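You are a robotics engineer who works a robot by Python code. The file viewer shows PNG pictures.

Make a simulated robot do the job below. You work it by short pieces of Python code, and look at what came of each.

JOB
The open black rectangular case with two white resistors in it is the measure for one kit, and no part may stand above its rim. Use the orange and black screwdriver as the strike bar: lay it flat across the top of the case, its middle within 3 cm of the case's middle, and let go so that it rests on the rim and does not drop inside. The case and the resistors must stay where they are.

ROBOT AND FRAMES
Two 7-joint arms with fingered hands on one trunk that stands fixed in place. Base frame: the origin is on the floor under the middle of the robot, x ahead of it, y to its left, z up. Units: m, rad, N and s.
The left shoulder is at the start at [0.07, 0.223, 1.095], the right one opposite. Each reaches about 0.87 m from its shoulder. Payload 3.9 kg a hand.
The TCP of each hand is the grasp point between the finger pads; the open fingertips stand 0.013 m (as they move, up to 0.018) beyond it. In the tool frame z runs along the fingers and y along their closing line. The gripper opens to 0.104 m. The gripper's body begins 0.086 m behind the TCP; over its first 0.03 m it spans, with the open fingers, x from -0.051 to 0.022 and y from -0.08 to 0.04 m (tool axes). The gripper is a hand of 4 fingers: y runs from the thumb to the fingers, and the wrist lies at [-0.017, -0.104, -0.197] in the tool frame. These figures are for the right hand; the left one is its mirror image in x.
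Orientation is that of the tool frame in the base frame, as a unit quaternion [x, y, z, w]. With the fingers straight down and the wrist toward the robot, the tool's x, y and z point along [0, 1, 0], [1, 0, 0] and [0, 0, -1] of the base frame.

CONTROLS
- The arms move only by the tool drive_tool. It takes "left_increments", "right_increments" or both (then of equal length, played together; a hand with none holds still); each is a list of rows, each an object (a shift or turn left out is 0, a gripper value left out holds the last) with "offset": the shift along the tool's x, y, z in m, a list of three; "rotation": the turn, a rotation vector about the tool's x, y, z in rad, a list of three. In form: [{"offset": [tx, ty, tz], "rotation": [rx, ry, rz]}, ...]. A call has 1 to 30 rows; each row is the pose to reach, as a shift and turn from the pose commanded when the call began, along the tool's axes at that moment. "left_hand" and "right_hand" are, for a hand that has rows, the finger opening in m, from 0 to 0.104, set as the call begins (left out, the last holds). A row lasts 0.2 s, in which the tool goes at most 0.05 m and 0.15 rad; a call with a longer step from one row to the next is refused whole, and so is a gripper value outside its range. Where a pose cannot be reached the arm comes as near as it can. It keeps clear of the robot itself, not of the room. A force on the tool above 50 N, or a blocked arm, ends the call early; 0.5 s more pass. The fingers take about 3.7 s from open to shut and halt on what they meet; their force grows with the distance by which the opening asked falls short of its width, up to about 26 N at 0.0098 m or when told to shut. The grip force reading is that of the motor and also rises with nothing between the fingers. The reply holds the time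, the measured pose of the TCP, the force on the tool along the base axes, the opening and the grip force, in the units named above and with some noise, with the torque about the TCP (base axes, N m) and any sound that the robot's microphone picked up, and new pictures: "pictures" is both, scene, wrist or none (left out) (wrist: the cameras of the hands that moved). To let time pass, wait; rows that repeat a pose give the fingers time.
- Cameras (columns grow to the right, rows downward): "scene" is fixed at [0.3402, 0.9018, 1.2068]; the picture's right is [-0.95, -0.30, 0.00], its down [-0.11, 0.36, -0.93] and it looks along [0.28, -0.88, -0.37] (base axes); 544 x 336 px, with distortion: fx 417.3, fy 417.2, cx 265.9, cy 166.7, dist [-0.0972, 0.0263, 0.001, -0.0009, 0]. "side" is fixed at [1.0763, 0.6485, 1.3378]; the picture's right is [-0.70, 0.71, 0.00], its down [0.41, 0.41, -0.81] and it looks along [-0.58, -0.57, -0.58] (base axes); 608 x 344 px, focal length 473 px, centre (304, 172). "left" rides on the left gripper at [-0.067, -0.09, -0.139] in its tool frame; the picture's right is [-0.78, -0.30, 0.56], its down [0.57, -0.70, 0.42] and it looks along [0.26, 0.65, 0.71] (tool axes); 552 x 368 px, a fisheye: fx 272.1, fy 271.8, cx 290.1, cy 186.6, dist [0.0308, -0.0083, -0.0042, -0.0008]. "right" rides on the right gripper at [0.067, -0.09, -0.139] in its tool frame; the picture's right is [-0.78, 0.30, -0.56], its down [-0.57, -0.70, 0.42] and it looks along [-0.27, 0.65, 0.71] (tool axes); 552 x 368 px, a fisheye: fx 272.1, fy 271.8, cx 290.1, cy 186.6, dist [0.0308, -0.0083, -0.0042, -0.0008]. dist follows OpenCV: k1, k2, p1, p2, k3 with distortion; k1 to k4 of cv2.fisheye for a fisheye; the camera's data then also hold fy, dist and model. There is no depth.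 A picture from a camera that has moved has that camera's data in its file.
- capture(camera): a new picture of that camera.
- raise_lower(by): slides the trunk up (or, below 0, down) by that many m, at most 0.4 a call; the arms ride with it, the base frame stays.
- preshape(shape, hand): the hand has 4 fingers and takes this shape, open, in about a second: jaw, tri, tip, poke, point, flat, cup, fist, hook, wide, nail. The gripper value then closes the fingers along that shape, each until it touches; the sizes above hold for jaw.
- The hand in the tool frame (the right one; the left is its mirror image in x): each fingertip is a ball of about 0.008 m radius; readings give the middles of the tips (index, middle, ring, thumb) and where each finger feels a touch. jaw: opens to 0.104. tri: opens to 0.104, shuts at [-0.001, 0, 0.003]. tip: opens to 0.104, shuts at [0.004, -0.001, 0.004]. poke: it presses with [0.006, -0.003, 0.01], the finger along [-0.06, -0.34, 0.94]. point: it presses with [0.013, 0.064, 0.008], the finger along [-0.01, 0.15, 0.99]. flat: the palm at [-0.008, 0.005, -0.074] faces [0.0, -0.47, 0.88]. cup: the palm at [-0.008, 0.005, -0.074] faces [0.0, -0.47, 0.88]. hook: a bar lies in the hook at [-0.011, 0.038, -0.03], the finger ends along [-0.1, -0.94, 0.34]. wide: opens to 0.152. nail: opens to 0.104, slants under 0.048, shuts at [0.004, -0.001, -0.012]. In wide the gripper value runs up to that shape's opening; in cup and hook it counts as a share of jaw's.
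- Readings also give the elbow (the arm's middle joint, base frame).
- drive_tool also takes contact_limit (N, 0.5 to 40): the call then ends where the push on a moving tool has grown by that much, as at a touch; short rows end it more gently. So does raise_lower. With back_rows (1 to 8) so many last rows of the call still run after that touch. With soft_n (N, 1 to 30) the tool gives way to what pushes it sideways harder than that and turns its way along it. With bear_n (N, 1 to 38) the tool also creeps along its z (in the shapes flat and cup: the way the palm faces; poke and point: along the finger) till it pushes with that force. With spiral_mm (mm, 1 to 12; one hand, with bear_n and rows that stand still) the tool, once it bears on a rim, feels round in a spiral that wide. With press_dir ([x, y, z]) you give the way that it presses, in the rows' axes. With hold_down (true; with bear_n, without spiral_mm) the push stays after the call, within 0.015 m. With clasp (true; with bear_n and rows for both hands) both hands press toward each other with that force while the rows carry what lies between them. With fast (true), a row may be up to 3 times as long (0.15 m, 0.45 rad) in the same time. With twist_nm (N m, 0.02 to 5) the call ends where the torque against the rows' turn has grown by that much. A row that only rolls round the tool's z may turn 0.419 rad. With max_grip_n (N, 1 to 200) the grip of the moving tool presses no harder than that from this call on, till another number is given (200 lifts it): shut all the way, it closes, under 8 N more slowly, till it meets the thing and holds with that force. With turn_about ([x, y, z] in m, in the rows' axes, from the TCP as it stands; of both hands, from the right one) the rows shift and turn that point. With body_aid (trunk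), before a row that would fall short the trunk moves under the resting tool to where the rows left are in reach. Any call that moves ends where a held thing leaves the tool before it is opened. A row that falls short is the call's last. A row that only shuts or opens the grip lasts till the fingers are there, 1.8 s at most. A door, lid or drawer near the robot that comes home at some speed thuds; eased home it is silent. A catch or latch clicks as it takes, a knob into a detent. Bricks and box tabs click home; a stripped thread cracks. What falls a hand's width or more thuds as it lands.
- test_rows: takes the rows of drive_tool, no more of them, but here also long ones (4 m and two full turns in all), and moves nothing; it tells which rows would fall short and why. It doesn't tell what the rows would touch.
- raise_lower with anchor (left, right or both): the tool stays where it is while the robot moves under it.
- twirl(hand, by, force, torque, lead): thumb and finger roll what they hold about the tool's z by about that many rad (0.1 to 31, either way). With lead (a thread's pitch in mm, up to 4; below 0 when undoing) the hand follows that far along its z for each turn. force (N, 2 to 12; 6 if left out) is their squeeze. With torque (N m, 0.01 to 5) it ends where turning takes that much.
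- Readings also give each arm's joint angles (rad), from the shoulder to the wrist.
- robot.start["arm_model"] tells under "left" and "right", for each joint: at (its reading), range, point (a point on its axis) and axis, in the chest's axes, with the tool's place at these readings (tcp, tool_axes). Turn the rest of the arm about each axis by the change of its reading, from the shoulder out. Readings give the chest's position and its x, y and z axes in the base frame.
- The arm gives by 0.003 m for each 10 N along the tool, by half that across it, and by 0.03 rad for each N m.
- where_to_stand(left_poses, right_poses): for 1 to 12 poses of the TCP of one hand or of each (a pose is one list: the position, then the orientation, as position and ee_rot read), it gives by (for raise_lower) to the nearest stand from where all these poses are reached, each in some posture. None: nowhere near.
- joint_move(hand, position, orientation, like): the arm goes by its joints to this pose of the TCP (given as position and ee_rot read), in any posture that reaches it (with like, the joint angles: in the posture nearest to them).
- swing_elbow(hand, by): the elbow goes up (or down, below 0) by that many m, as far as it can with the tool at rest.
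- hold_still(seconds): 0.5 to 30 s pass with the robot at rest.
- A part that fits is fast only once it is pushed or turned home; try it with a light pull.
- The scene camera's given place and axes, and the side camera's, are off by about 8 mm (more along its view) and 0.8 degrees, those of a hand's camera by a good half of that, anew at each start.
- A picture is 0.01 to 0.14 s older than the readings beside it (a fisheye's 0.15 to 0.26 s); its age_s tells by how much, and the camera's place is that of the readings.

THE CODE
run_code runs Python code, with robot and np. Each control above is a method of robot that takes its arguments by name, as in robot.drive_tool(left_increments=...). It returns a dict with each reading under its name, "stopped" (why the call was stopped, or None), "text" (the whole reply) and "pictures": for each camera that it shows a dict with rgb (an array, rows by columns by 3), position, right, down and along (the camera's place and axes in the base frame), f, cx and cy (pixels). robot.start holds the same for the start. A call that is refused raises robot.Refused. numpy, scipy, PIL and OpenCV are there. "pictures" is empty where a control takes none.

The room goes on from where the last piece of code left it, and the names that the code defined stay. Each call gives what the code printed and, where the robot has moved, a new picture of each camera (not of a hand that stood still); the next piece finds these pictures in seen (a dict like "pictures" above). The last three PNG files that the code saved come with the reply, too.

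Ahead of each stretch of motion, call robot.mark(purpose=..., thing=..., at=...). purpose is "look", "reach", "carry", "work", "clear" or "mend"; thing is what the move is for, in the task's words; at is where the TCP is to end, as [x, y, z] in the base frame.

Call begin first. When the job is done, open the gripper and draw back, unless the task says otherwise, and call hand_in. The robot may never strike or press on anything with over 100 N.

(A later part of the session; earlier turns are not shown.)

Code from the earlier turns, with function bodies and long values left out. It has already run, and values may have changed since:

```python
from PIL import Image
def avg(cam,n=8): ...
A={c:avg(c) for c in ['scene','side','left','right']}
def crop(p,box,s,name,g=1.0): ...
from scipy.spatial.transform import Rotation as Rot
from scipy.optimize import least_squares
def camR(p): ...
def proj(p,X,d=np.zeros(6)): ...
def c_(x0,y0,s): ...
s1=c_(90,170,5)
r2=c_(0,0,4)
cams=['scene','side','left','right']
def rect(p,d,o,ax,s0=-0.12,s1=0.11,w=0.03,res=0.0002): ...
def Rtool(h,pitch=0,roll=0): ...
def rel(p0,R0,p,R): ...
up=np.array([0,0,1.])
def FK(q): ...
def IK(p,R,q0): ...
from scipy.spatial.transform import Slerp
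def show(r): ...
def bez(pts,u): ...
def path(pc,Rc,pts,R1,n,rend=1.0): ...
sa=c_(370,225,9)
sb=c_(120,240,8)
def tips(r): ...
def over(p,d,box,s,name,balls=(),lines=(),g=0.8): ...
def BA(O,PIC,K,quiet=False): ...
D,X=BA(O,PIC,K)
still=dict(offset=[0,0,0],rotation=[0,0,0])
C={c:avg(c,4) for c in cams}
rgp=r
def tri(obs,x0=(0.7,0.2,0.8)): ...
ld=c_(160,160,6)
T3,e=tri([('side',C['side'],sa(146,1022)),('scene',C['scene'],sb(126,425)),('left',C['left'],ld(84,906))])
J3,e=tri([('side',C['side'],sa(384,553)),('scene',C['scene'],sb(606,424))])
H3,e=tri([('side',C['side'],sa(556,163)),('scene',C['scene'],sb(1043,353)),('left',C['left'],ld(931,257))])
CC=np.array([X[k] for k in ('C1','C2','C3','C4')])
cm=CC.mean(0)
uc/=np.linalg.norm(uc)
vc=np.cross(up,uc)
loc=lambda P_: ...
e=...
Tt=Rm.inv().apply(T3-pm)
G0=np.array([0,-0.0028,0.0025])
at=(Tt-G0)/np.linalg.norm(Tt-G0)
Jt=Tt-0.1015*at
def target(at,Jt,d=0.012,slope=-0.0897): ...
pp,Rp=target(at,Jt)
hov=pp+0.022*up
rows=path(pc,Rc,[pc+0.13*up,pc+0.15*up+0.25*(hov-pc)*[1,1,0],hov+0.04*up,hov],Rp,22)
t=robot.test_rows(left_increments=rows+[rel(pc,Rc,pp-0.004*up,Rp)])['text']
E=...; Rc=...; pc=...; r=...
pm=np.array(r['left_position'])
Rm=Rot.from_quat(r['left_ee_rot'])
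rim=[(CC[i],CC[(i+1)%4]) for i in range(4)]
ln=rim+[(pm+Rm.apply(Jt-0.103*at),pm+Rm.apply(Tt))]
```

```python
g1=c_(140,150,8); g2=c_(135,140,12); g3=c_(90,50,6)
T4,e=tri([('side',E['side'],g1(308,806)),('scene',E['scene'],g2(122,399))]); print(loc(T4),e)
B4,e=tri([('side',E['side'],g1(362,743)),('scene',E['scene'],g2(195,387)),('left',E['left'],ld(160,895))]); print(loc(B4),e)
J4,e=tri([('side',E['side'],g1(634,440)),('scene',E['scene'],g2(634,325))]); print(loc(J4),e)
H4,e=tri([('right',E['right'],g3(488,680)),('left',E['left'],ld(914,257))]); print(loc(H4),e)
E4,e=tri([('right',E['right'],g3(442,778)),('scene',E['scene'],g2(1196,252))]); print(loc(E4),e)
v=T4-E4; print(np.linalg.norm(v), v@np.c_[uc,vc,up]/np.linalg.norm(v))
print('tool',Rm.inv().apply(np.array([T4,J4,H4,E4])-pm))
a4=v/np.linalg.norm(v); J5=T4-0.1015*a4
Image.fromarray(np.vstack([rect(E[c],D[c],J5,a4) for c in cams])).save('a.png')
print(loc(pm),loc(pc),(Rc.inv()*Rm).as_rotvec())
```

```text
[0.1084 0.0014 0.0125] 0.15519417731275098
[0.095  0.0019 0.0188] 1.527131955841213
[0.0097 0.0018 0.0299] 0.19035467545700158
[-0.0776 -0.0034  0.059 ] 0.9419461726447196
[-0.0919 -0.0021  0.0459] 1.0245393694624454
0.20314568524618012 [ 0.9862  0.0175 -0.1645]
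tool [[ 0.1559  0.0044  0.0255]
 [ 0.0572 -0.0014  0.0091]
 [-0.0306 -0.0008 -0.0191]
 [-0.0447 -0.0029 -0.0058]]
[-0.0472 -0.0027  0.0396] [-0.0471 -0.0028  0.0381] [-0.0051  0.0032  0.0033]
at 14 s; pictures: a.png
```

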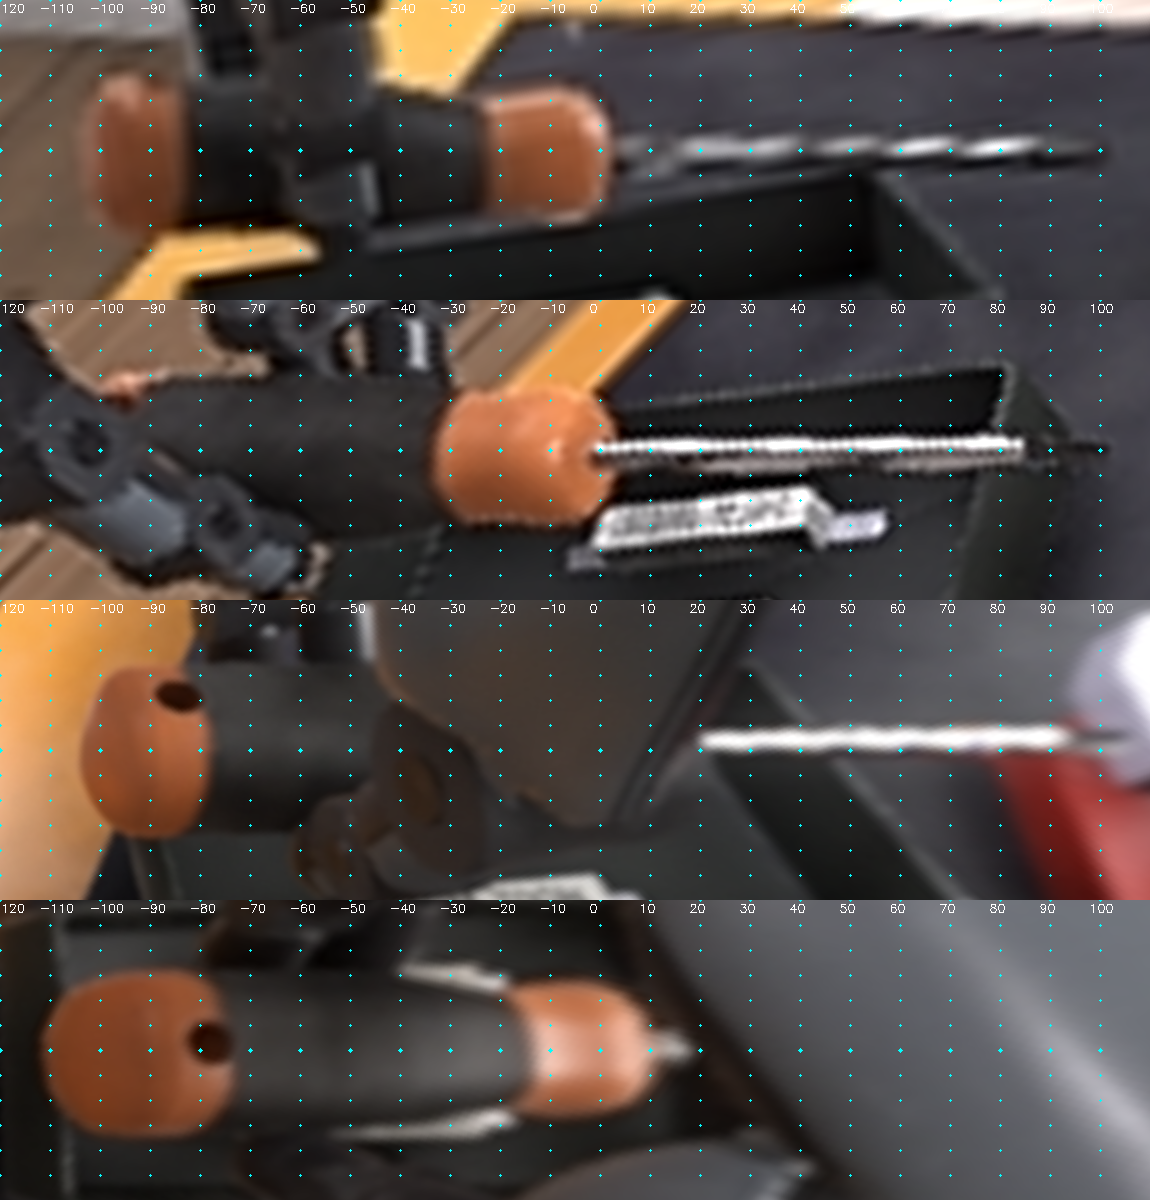

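```python
Rn=Rot.from_rotvec(np.radians(-0.8)*up)*Rot.from_rotvec(-np.radians(2.5)*vc)*Rc
print('tip dir after',(Rn*Rc.inv()).apply(a4)@np.c_[uc,vc,up])
dz=np.array([3,7,11,15,18,20.5,22,23.2,24.2,25.2,26.2,27.0])/1000
sl=Slerp([0,1],Rot.concatenate([Rc,Rn])); rows=[]
for z in dz:
    w=min(1,z/0.015); rows.append(rel(pc,Rc,pc-z*up+w*0.0025*uc,sl(w)))
robot.mark(purpose='carry',thing='orange and black screwdriver',at=[float(v) for v in pc-0.025*up+0.0025*uc])
r=robot.drive_tool(left_increments=rows,contact_limit=2.0); show(r)
print(loc(r['left_position']),loc(tips(r)))
F={c:avg(c,6) for c in cams}
over(F['side'],D['side'],(140,150,300,290),7,'a.png',[],[],0.6)
over(F['scene'],D['scene'],(135,140,245,205),12,'b.png',[],[],0.55)
over(F['right'],D['right'],(90,50,250,240),6,'c.png',[],rim,0.6)
```

```text
tip dir after [ 0.9926  0.0037 -0.1213]
stopped None
clock: 16.6
left_position: [0.7107, 0.1183, 0.8346]
left_ee_rot: [0.988, 0.153, 0.015, 0.0]
left_contact_force: [-0.6, 0.0, -0.1]
left_wrist_torque: [0.02, -0.03, -0.04]
left_gripper_width: 0.0273
left_grasp_force: 10.3
left_shape: tri
left_fingertips: [[-0.0076, 0.0183, 0.0025], [0.0103, 0.0192, 0.0031], [0.0303, -0.0039, -0.0646], [-0.0003, -0.0249, 0.003]]
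left_touch: [[-0.0082, 0.0128, 0.0024], [0.011, 0.0133, 0.0026], -, [-0.0014, -0.0189, 0.0037]]
left_joint angles: [1.018, 0.461, -0.463, 1.037, 1.267, -1.37, -0.845]
left_elbow: [0.3467, 0.2896, 0.9894]
left joints allow a turn about the tool's z of: [0.349, -1.571]
trunk travel left (down, up): [-0.548, 0.392]
chest position: [-0.0003, 0.0002, 1.0938]
chest axes: [[1.0, 0.0, 0.0], [0.0, 1.0, 0.0], [0.0, 0.0, 1.0]]
[-0.0455 -0.0028  0.0119] [[-0.0521 -0.0215  0.0092]
 [-0.0342 -0.0215  0.0092]
 [-0.0174  0.0028  0.0773]
 [-0.0469  0.022   0.0088]]
at 17 s; pictures: scene, left, side, a.png, b.png, c.png
```

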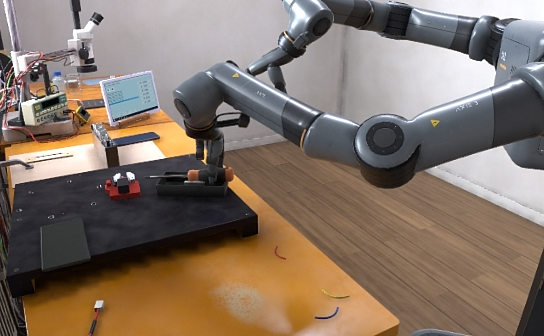

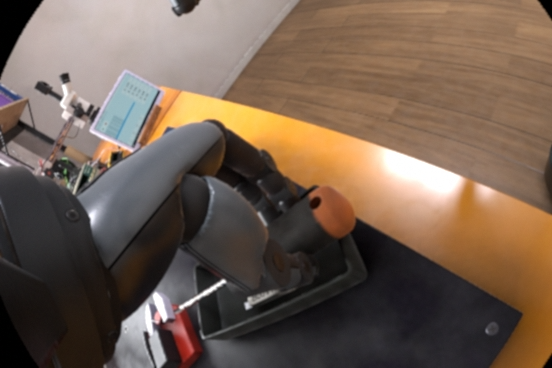

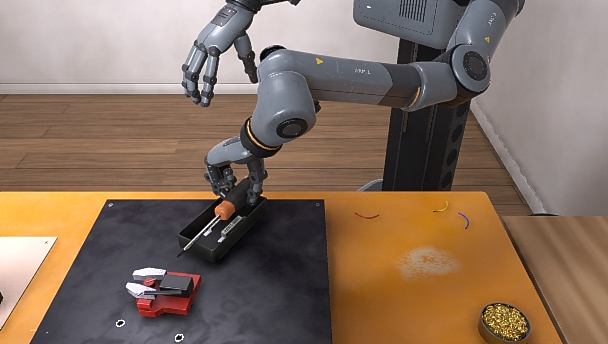

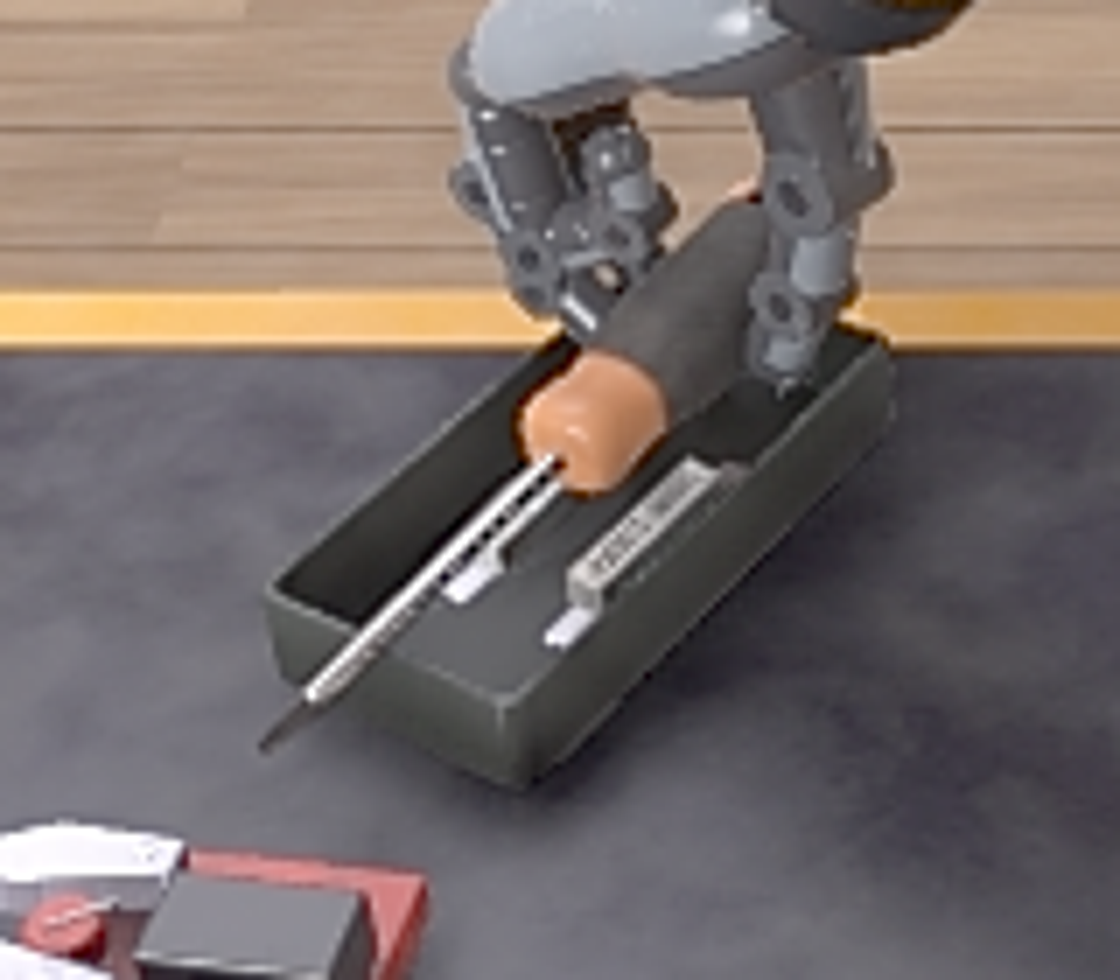

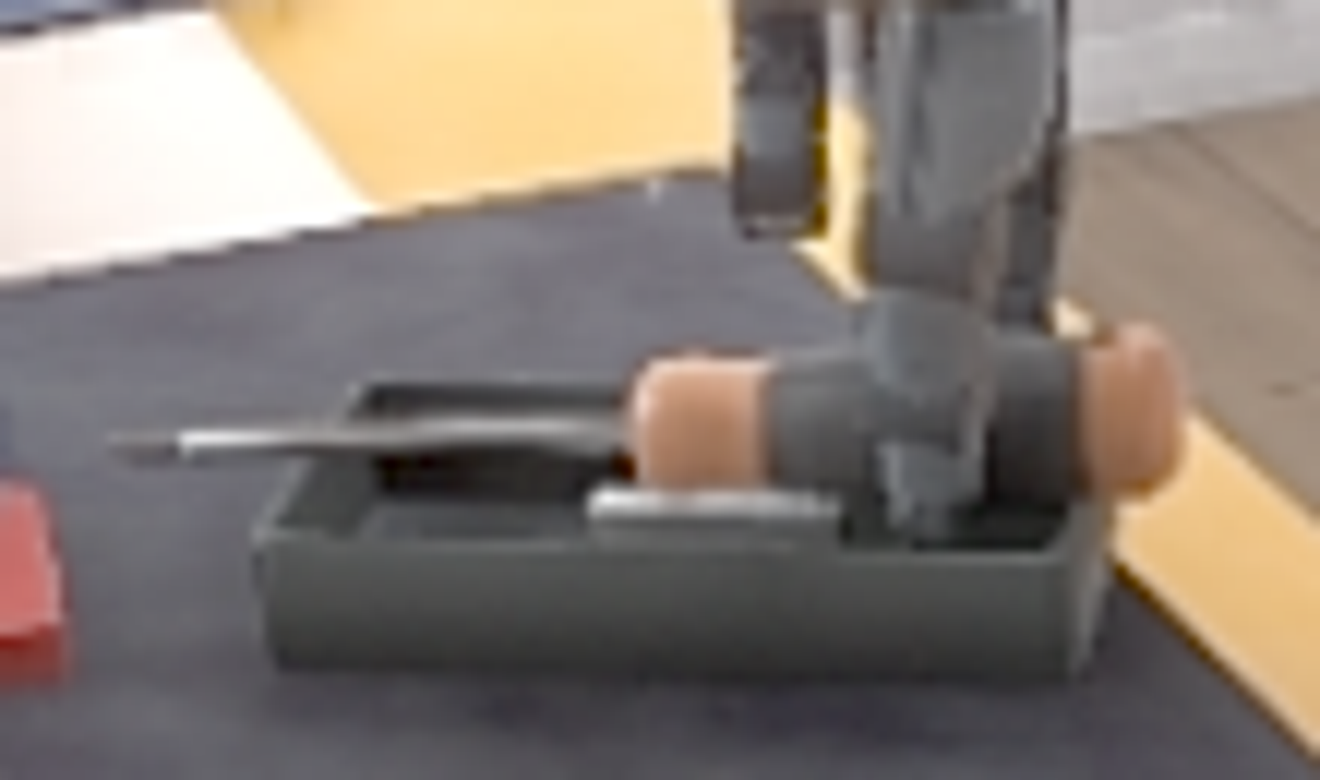

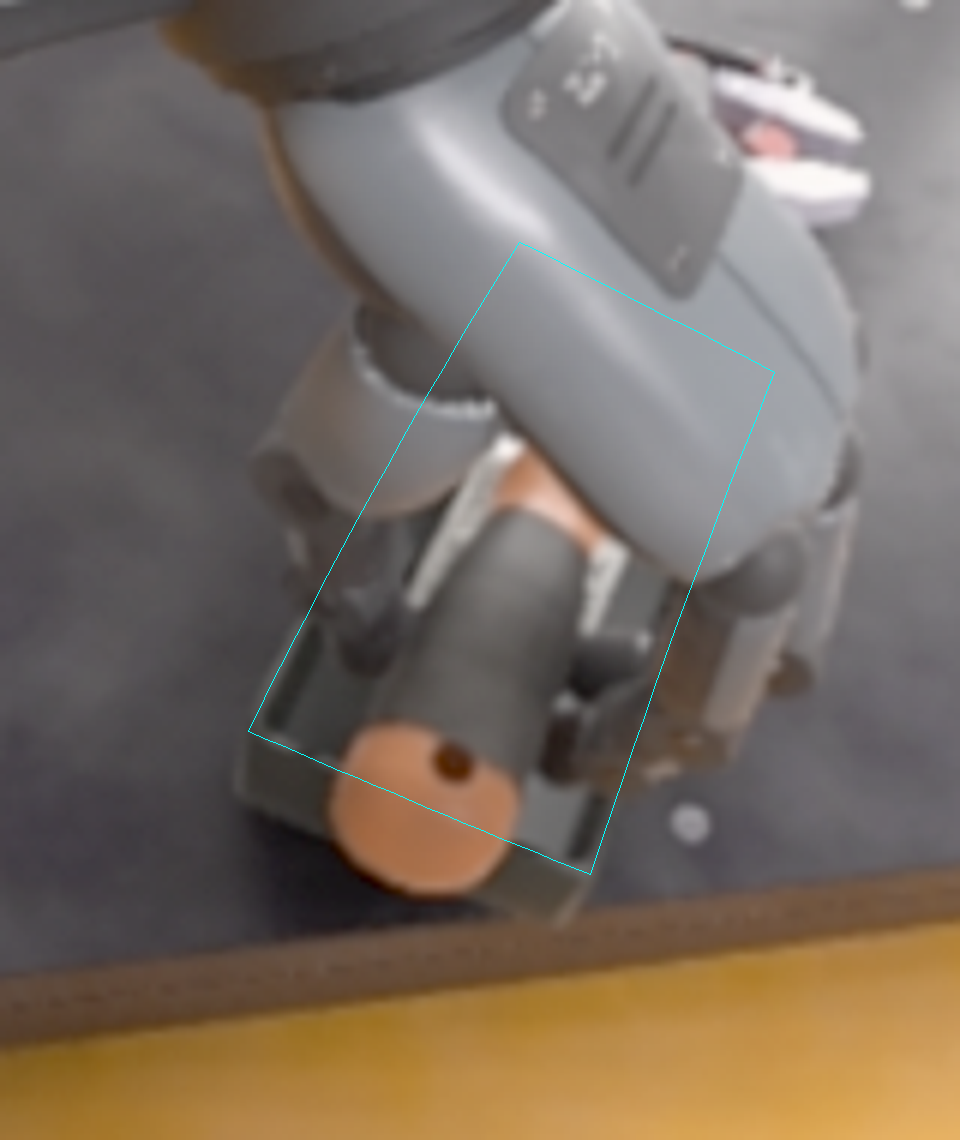

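```python
pc=pc-dz[-1]*up+0.0025*uc; Rc=Rn
g4=c_(140,150,7)
T5,e=tri([('side',F['side'],g4(260,750)),('scene',F['scene'],g2(108,446))]); print(loc(T5),e)
B5,e=tri([('side',F['side'],g4(312,701)),('scene',F['scene'],g2(182,445))]); print(loc(B5),e)
J5,e=tri([('side',F['side'],g4(558,462)),('scene',F['scene'],g2(630,432))]); print(loc(J5),e)
E5,e=tri([('right',F['right'],g3(414,842)),('scene',F['scene'],g2(1188,410))]); print(loc(E5),e)
v=T5-E5; print(np.linalg.norm(v), v@np.c_[uc,vc,up]/np.linalg.norm(v))
a5=v/np.linalg.norm(v)
Image.fromarray(np.vstack([rect(F[c],D[c],T5-0.1015*a5,a5) for c in cams])).save('a.png')
crop(F['left'],(160,160,380,350),6,'b.png',0.55)
```

```text
[0.1126 0.0004 0.0023] 0.14886277587126528
[0.0974 0.0018 0.004 ] 0.3759121325707042
[0.012  0.0016 0.0082] 0.19337323102342907
[-0.0893 -0.0018  0.0146] 1.187642264921493
0.20230889811676575 [ 0.9981  0.0105 -0.061 ]
at 17 s; pictures: a.png, b.png
```

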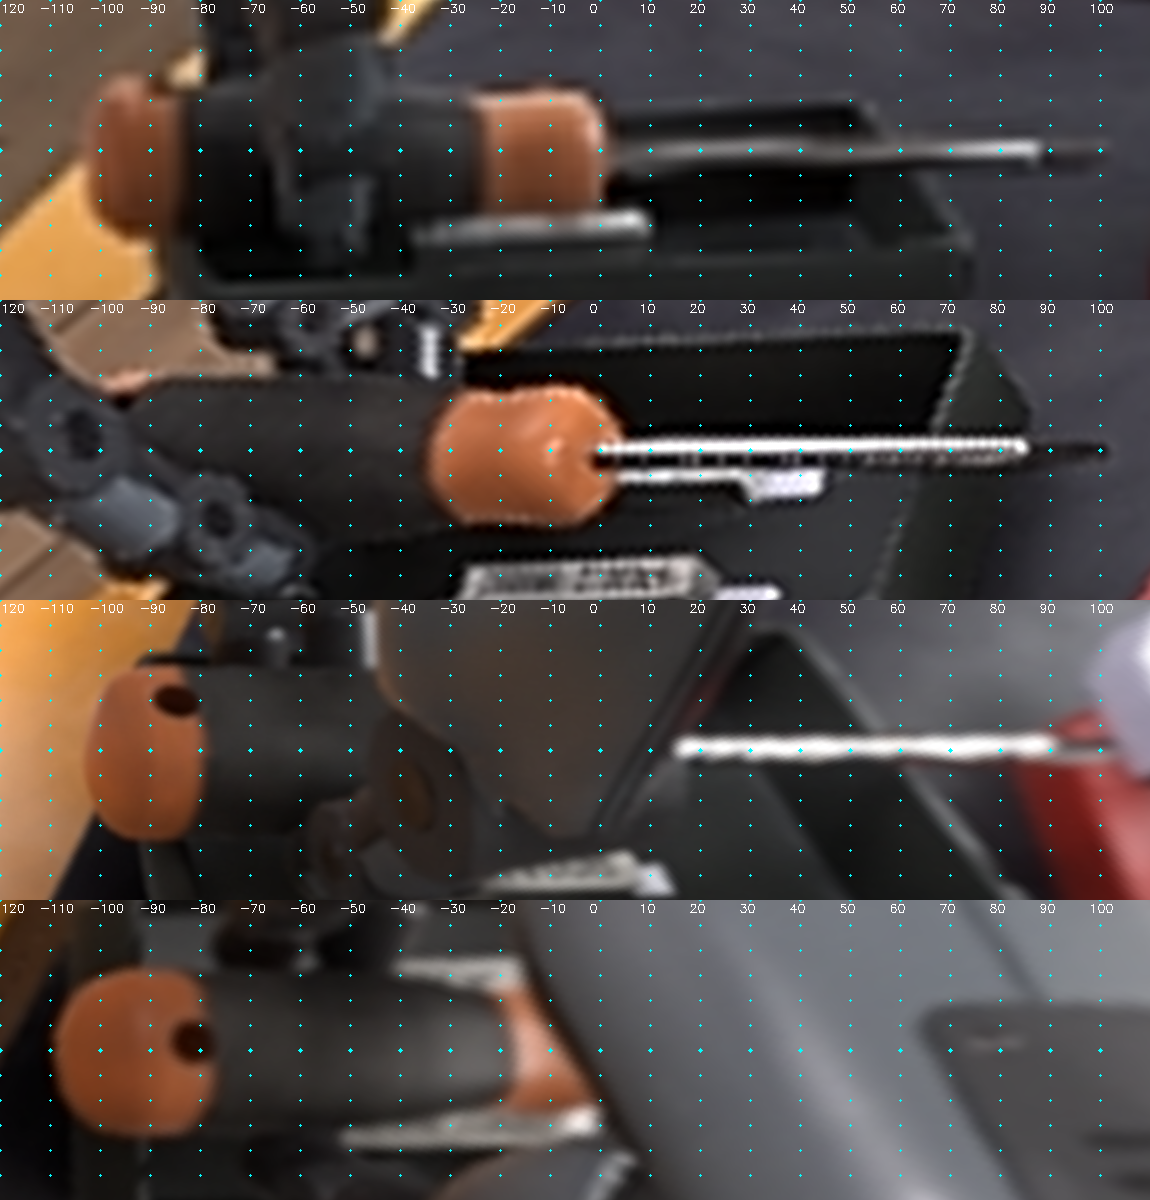

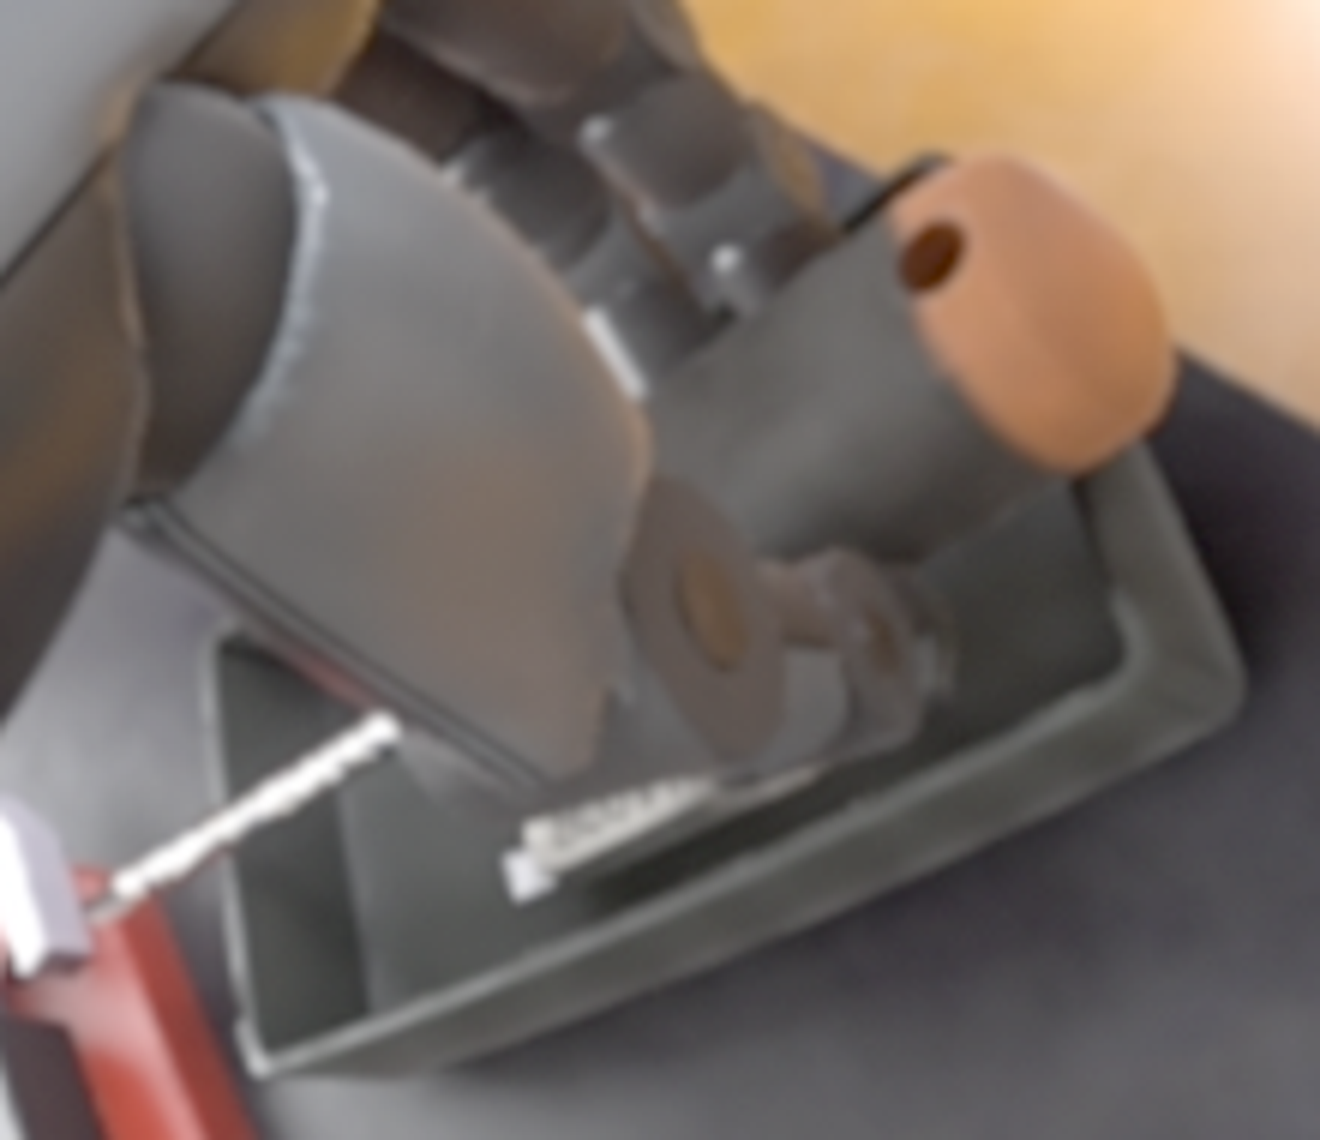

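```python
r=robot.hold_still(seconds=0.6); show(r)
```

```text
stopped None
clock: 17.2
left_position: [0.7107, 0.1182, 0.8345]
left_ee_rot: [0.988, 0.153, 0.015, 0.0]
left_contact_force: [0.6, 0.6, 0.6]
left_mean force: [-0.25, 0.29, 0.84]
left_wrist_torque: [0.0, 0.01, -0.02]
left_gripper_width: 0.0273
left_grasp_force: 9.6
left_shape: tri
left_fingertips: [[-0.0076, 0.0183, 0.0025], [0.0103, 0.0192, 0.0031], [0.0303, -0.0039, -0.0646], [-0.0003, -0.0249, 0.003]]
left_touch: [[-0.0084, 0.0127, 0.0024], [0.0106, 0.0142, 0.0027], -, [-0.0013, -0.0195, 0.004]]
left_joint angles: [1.018, 0.461, -0.463, 1.037, 1.267, -1.37, -0.845]
left_elbow: [0.3467, 0.2896, 0.9894]
trunk travel left (down, up): [-0.548, 0.392]
chest position: [-0.0003, 0.0002, 1.0938]
chest axes: [[1.0, 0.0, -0.0001], [0.0, 1.0, 0.0], [0.0001, 0.0, 1.0]]
at 17 s; pictures: scene, side
```

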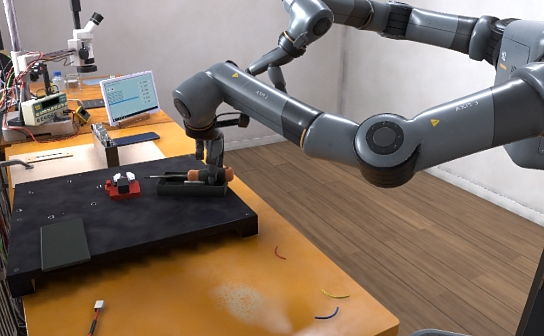

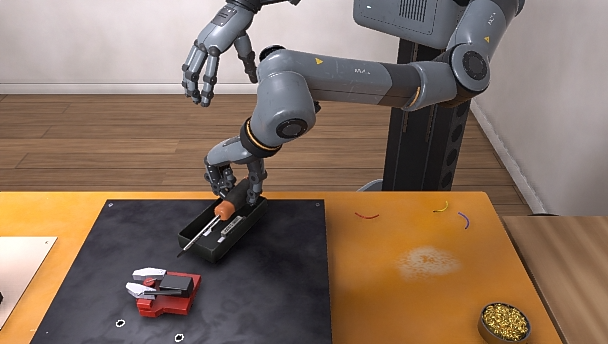

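```python
out=pc+0.13*up-0.10*uc+0.13*vc
robot.mark(purpose='clear',thing='orange and black screwdriver',at=[float(v) for v in out])
r=robot.drive_tool(left_increments=[still],left_hand=0.040); show(r)
print(loc(tips(r)))
G={c:avg(c,4) for c in cams}
over(G['side'],D['side'],(140,150,300,290),7,'a.png',[],[],0.6)
over(G['scene'],D['scene'],(135,140,245,205),12,'b.png',[],[],0.55)
over(G['right'],D['right'],(90,50,250,240),6,'c.png',[],rim,0.6)
```

```text
stopped None
clock: 18.5
left_position: [0.7108, 0.1184, 0.8341]
left_ee_rot: [0.988, 0.153, 0.014, 0.0]
left_contact_force: [-0.2, 0.8, 0.3]
left_mean force: [-0.12, -0.01, 0.42]
left_wrist_torque: [0.03, 0.02, -0.03]
left_gripper_width: 0.0406
left_grasp_force: 0.0
left_shape: tri
left_fingertips: [[-0.0096, 0.0273, 0.0041], [0.0113, 0.0266, 0.0038], [0.0305, -0.0065, -0.0556], [-0.0005, -0.029, 0.0025]]
left_joint angles: [1.018, 0.461, -0.464, 1.037, 1.267, -1.37, -0.845]
left_elbow: [0.3467, 0.2896, 0.9894]
left joints allow a turn about the tool's z of: [0.349, -1.571]
trunk travel left (down, up): [-0.548, 0.392]
chest position: [-0.0001, 0.0003, 1.0938]
chest axes: [[1.0, 0.0, -0.0002], [0.0, 1.0, 0.0], [0.0002, 0.0, 1.0]]
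[[-0.0535 -0.0305  0.0071]
 [-0.0327 -0.0288  0.008 ]
 [-0.0168  0.0054  0.0678]
 [-0.0472  0.0262  0.0087]]
at 19 s; pictures: scene, left, side, a.png, b.png, c.png
```

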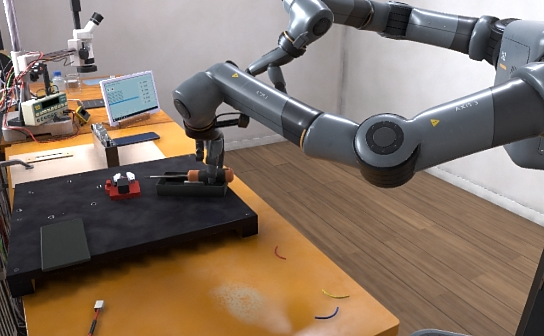

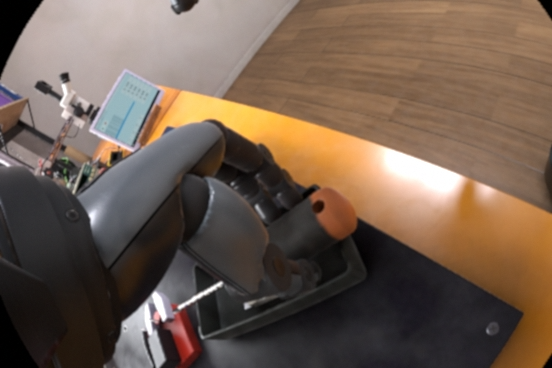

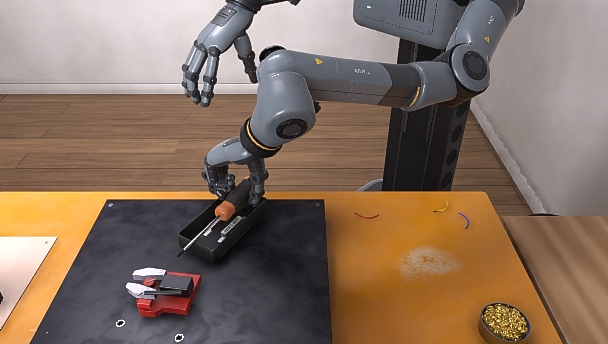

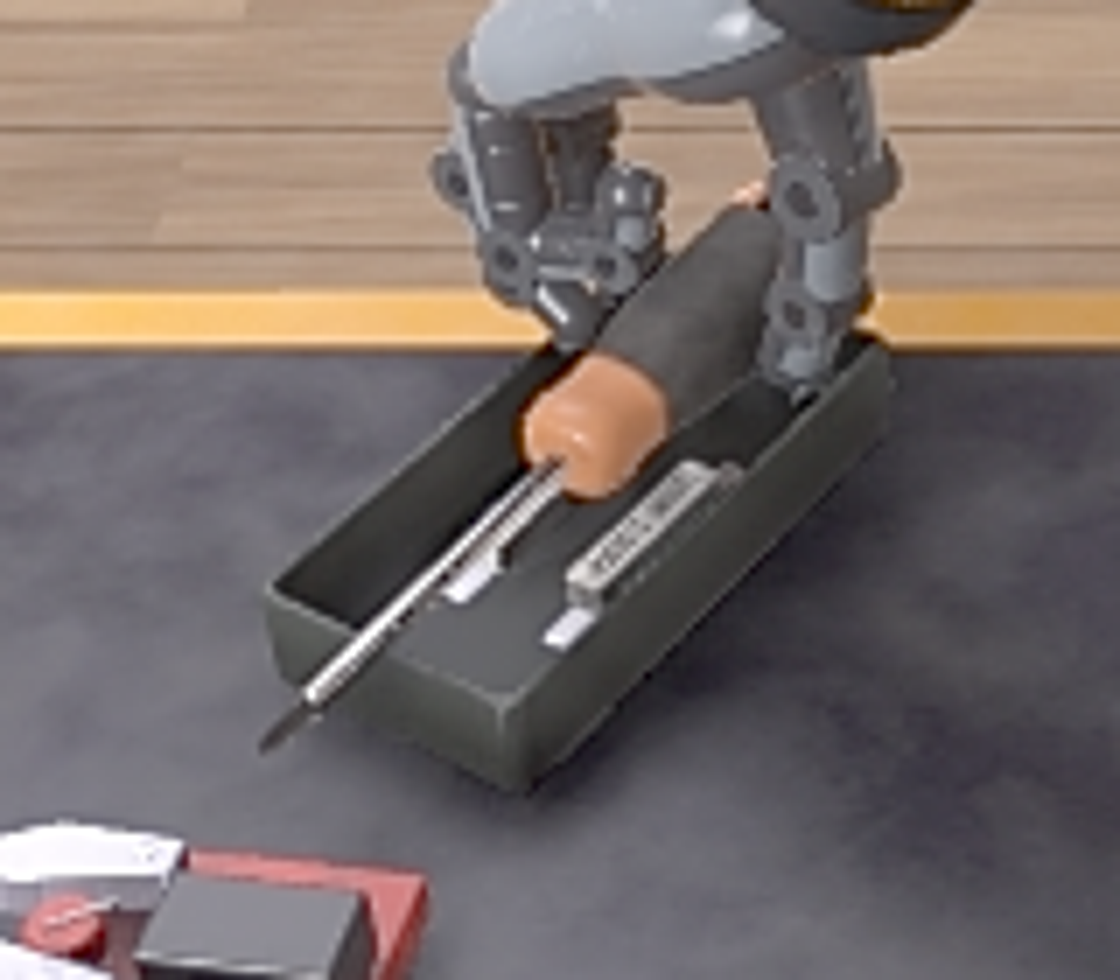

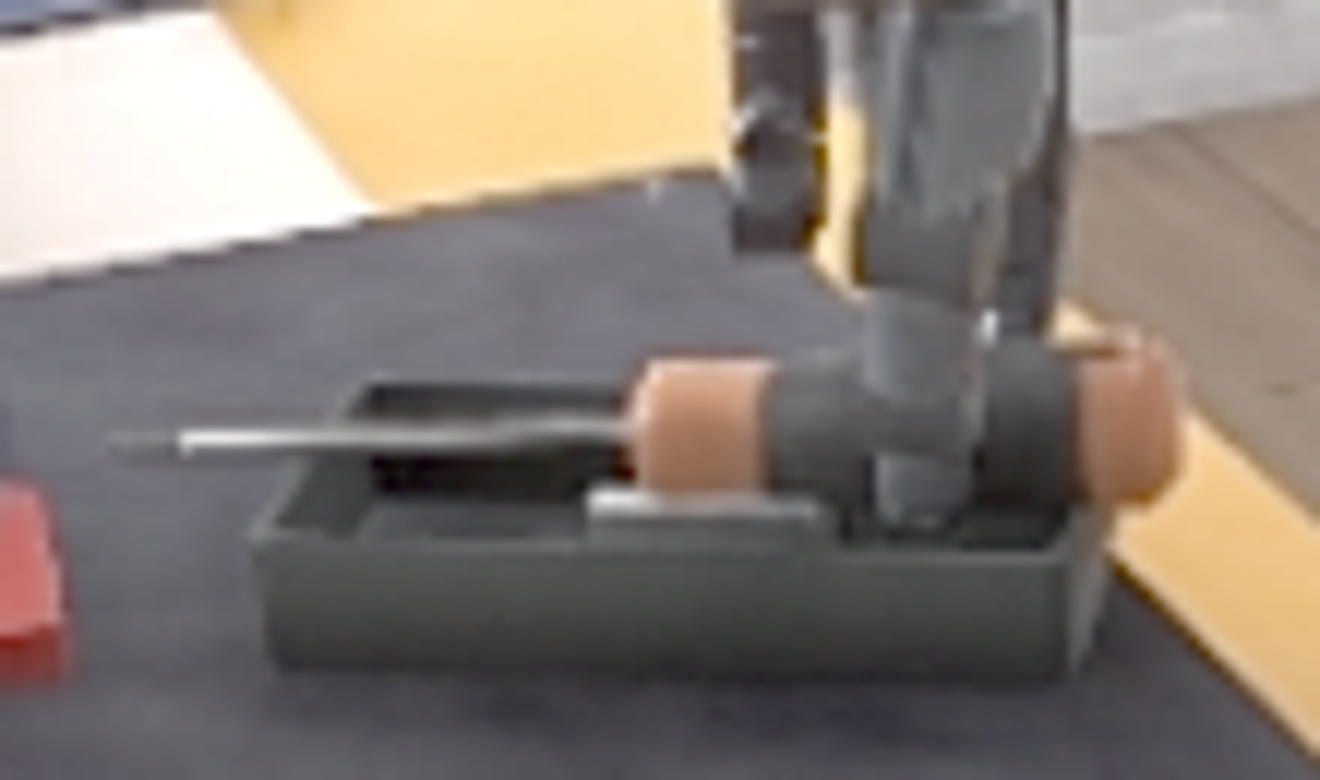

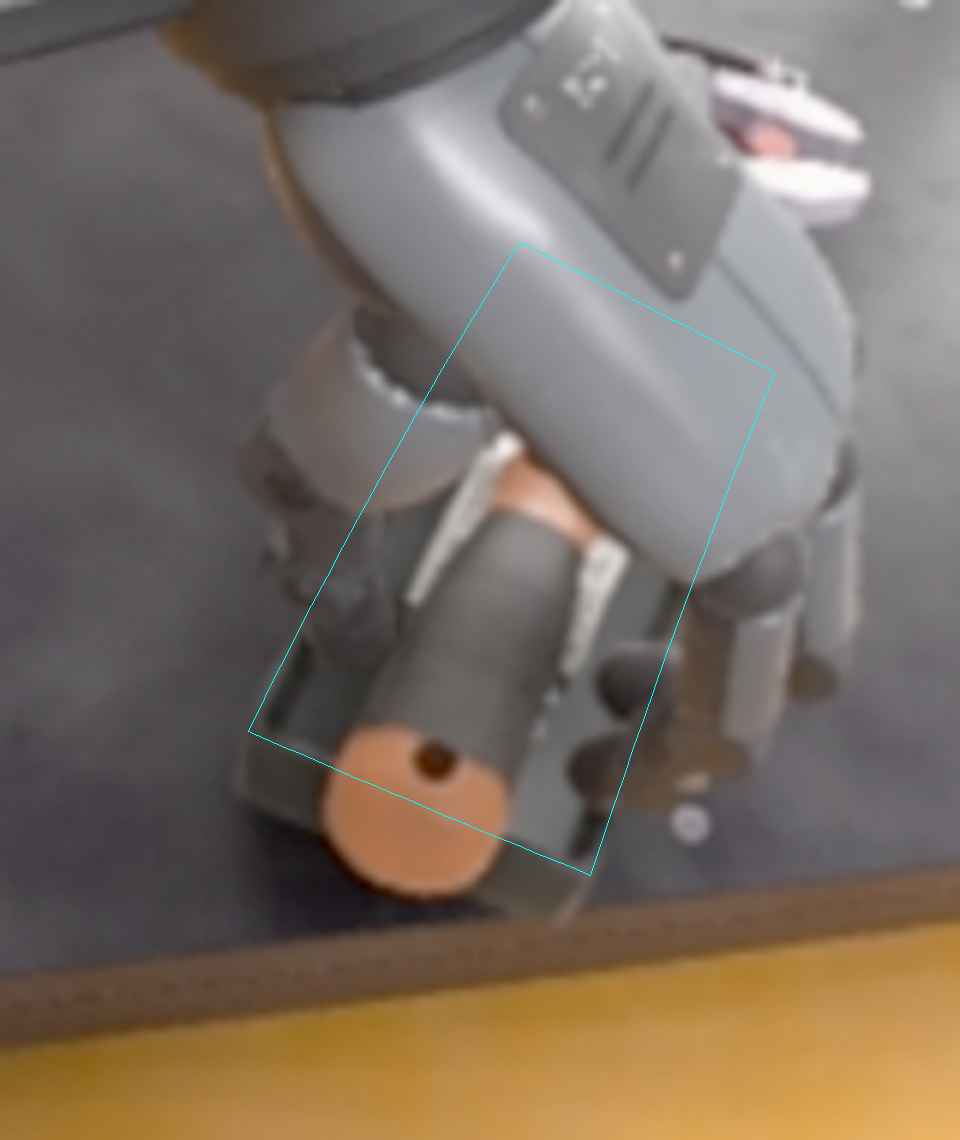

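```python
st=pc+0.008*up+0.0025*vc
n=15; pts=[st]+[bez([st,st+0.07*up,st+0.11*up,out],np.sin(0.5*np.pi*(i/n)**1.25)) for i in range(1,n+1)]
print(loc(pts))
rows=[rel(pc,Rc,p_,Rc) for p_ in pts]
t=robot.test_rows(left_increments=rows)['text']; print(t)
if 'every row' in t:
    r=robot.drive_tool(left_increments=rows,left_hand=0.104); show(r); pc=out
    H={c:avg(c,6) for c in cams}
    over(H['side'],D['side'],(140,150,300,290),7,'a.png',[],rim,0.6)
    over(H['scene'],D['scene'],(135,140,245,205),12,'b.png',[],[],0.55)
    over(H['right'],D['right'],(90,50,250,240),6,'c.png',[],rim,0.6)
```

```text
[[-0.0446 -0.0003  0.0191]
 [-0.0446 -0.0003  0.03  ]
 [-0.0448 -0.      0.0442]
 [-0.0455  0.0009  0.059 ]
 [-0.0472  0.003   0.0735]
 [-0.0504  0.0071  0.0871]
 [-0.0556  0.0137  0.0993]
 [-0.0631  0.0233  0.1099]
 [-0.0729  0.0358  0.1188]
 [-0.0847  0.0509  0.1259]
 [-0.098   0.0678  0.1313]
 [-0.1117  0.0852  0.1353]
 [-0.1245  0.1015  0.1381]
 [-0.1351  0.115   0.1399]
 [-0.1421  0.124   0.1408]
 [-0.1446  0.1272  0.1411]]
every row is in reach
left fingertips at the last pose, as now bent (base frame): [[0.58, 0.19, 0.959], [0.599, 0.196, 0.96], [0.605, 0.234, 1.019], [0.572, 0.246, 0.961]]
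stopped None
clock: 22.0
left_position: [0.5809, 0.2187, 0.963]
left_ee_rot: [0.988, 0.153, 0.015, 0.0]
left_contact_force: [-0.6, 0.6, -0.2]
left_wrist_torque: [0.0, -0.01, 0.01]
left_gripper_width: 0.1026
left_grasp_force: 0.0
left_shape: tri
left_fingertips: [[-0.0117, 0.057, 0.0029], [0.0111, 0.0593, 0.0042], [0.0304, -0.0067, -0.0539], [-0.0003, -0.0604, 0.0009]]
left_joint angles: [0.71, 0.831, -0.141, 1.782, 1.484, -1.682, -0.553]
left_elbow: [0.2684, 0.4096, 0.9801]
left joints allow a turn about the tool's z of: [2.443, -2.443]
trunk travel left (down, up): [-0.548, 0.392]
chest position: [0.0011, -0.0003, 1.096]
chest axes: [[1.0, 0.0, -0.0001], [0.0, 1.0, -0.0002], [0.0001, 0.0002, 1.0]]
at 22 s; pictures: scene, left, side, a.png, b.png, c.png
```

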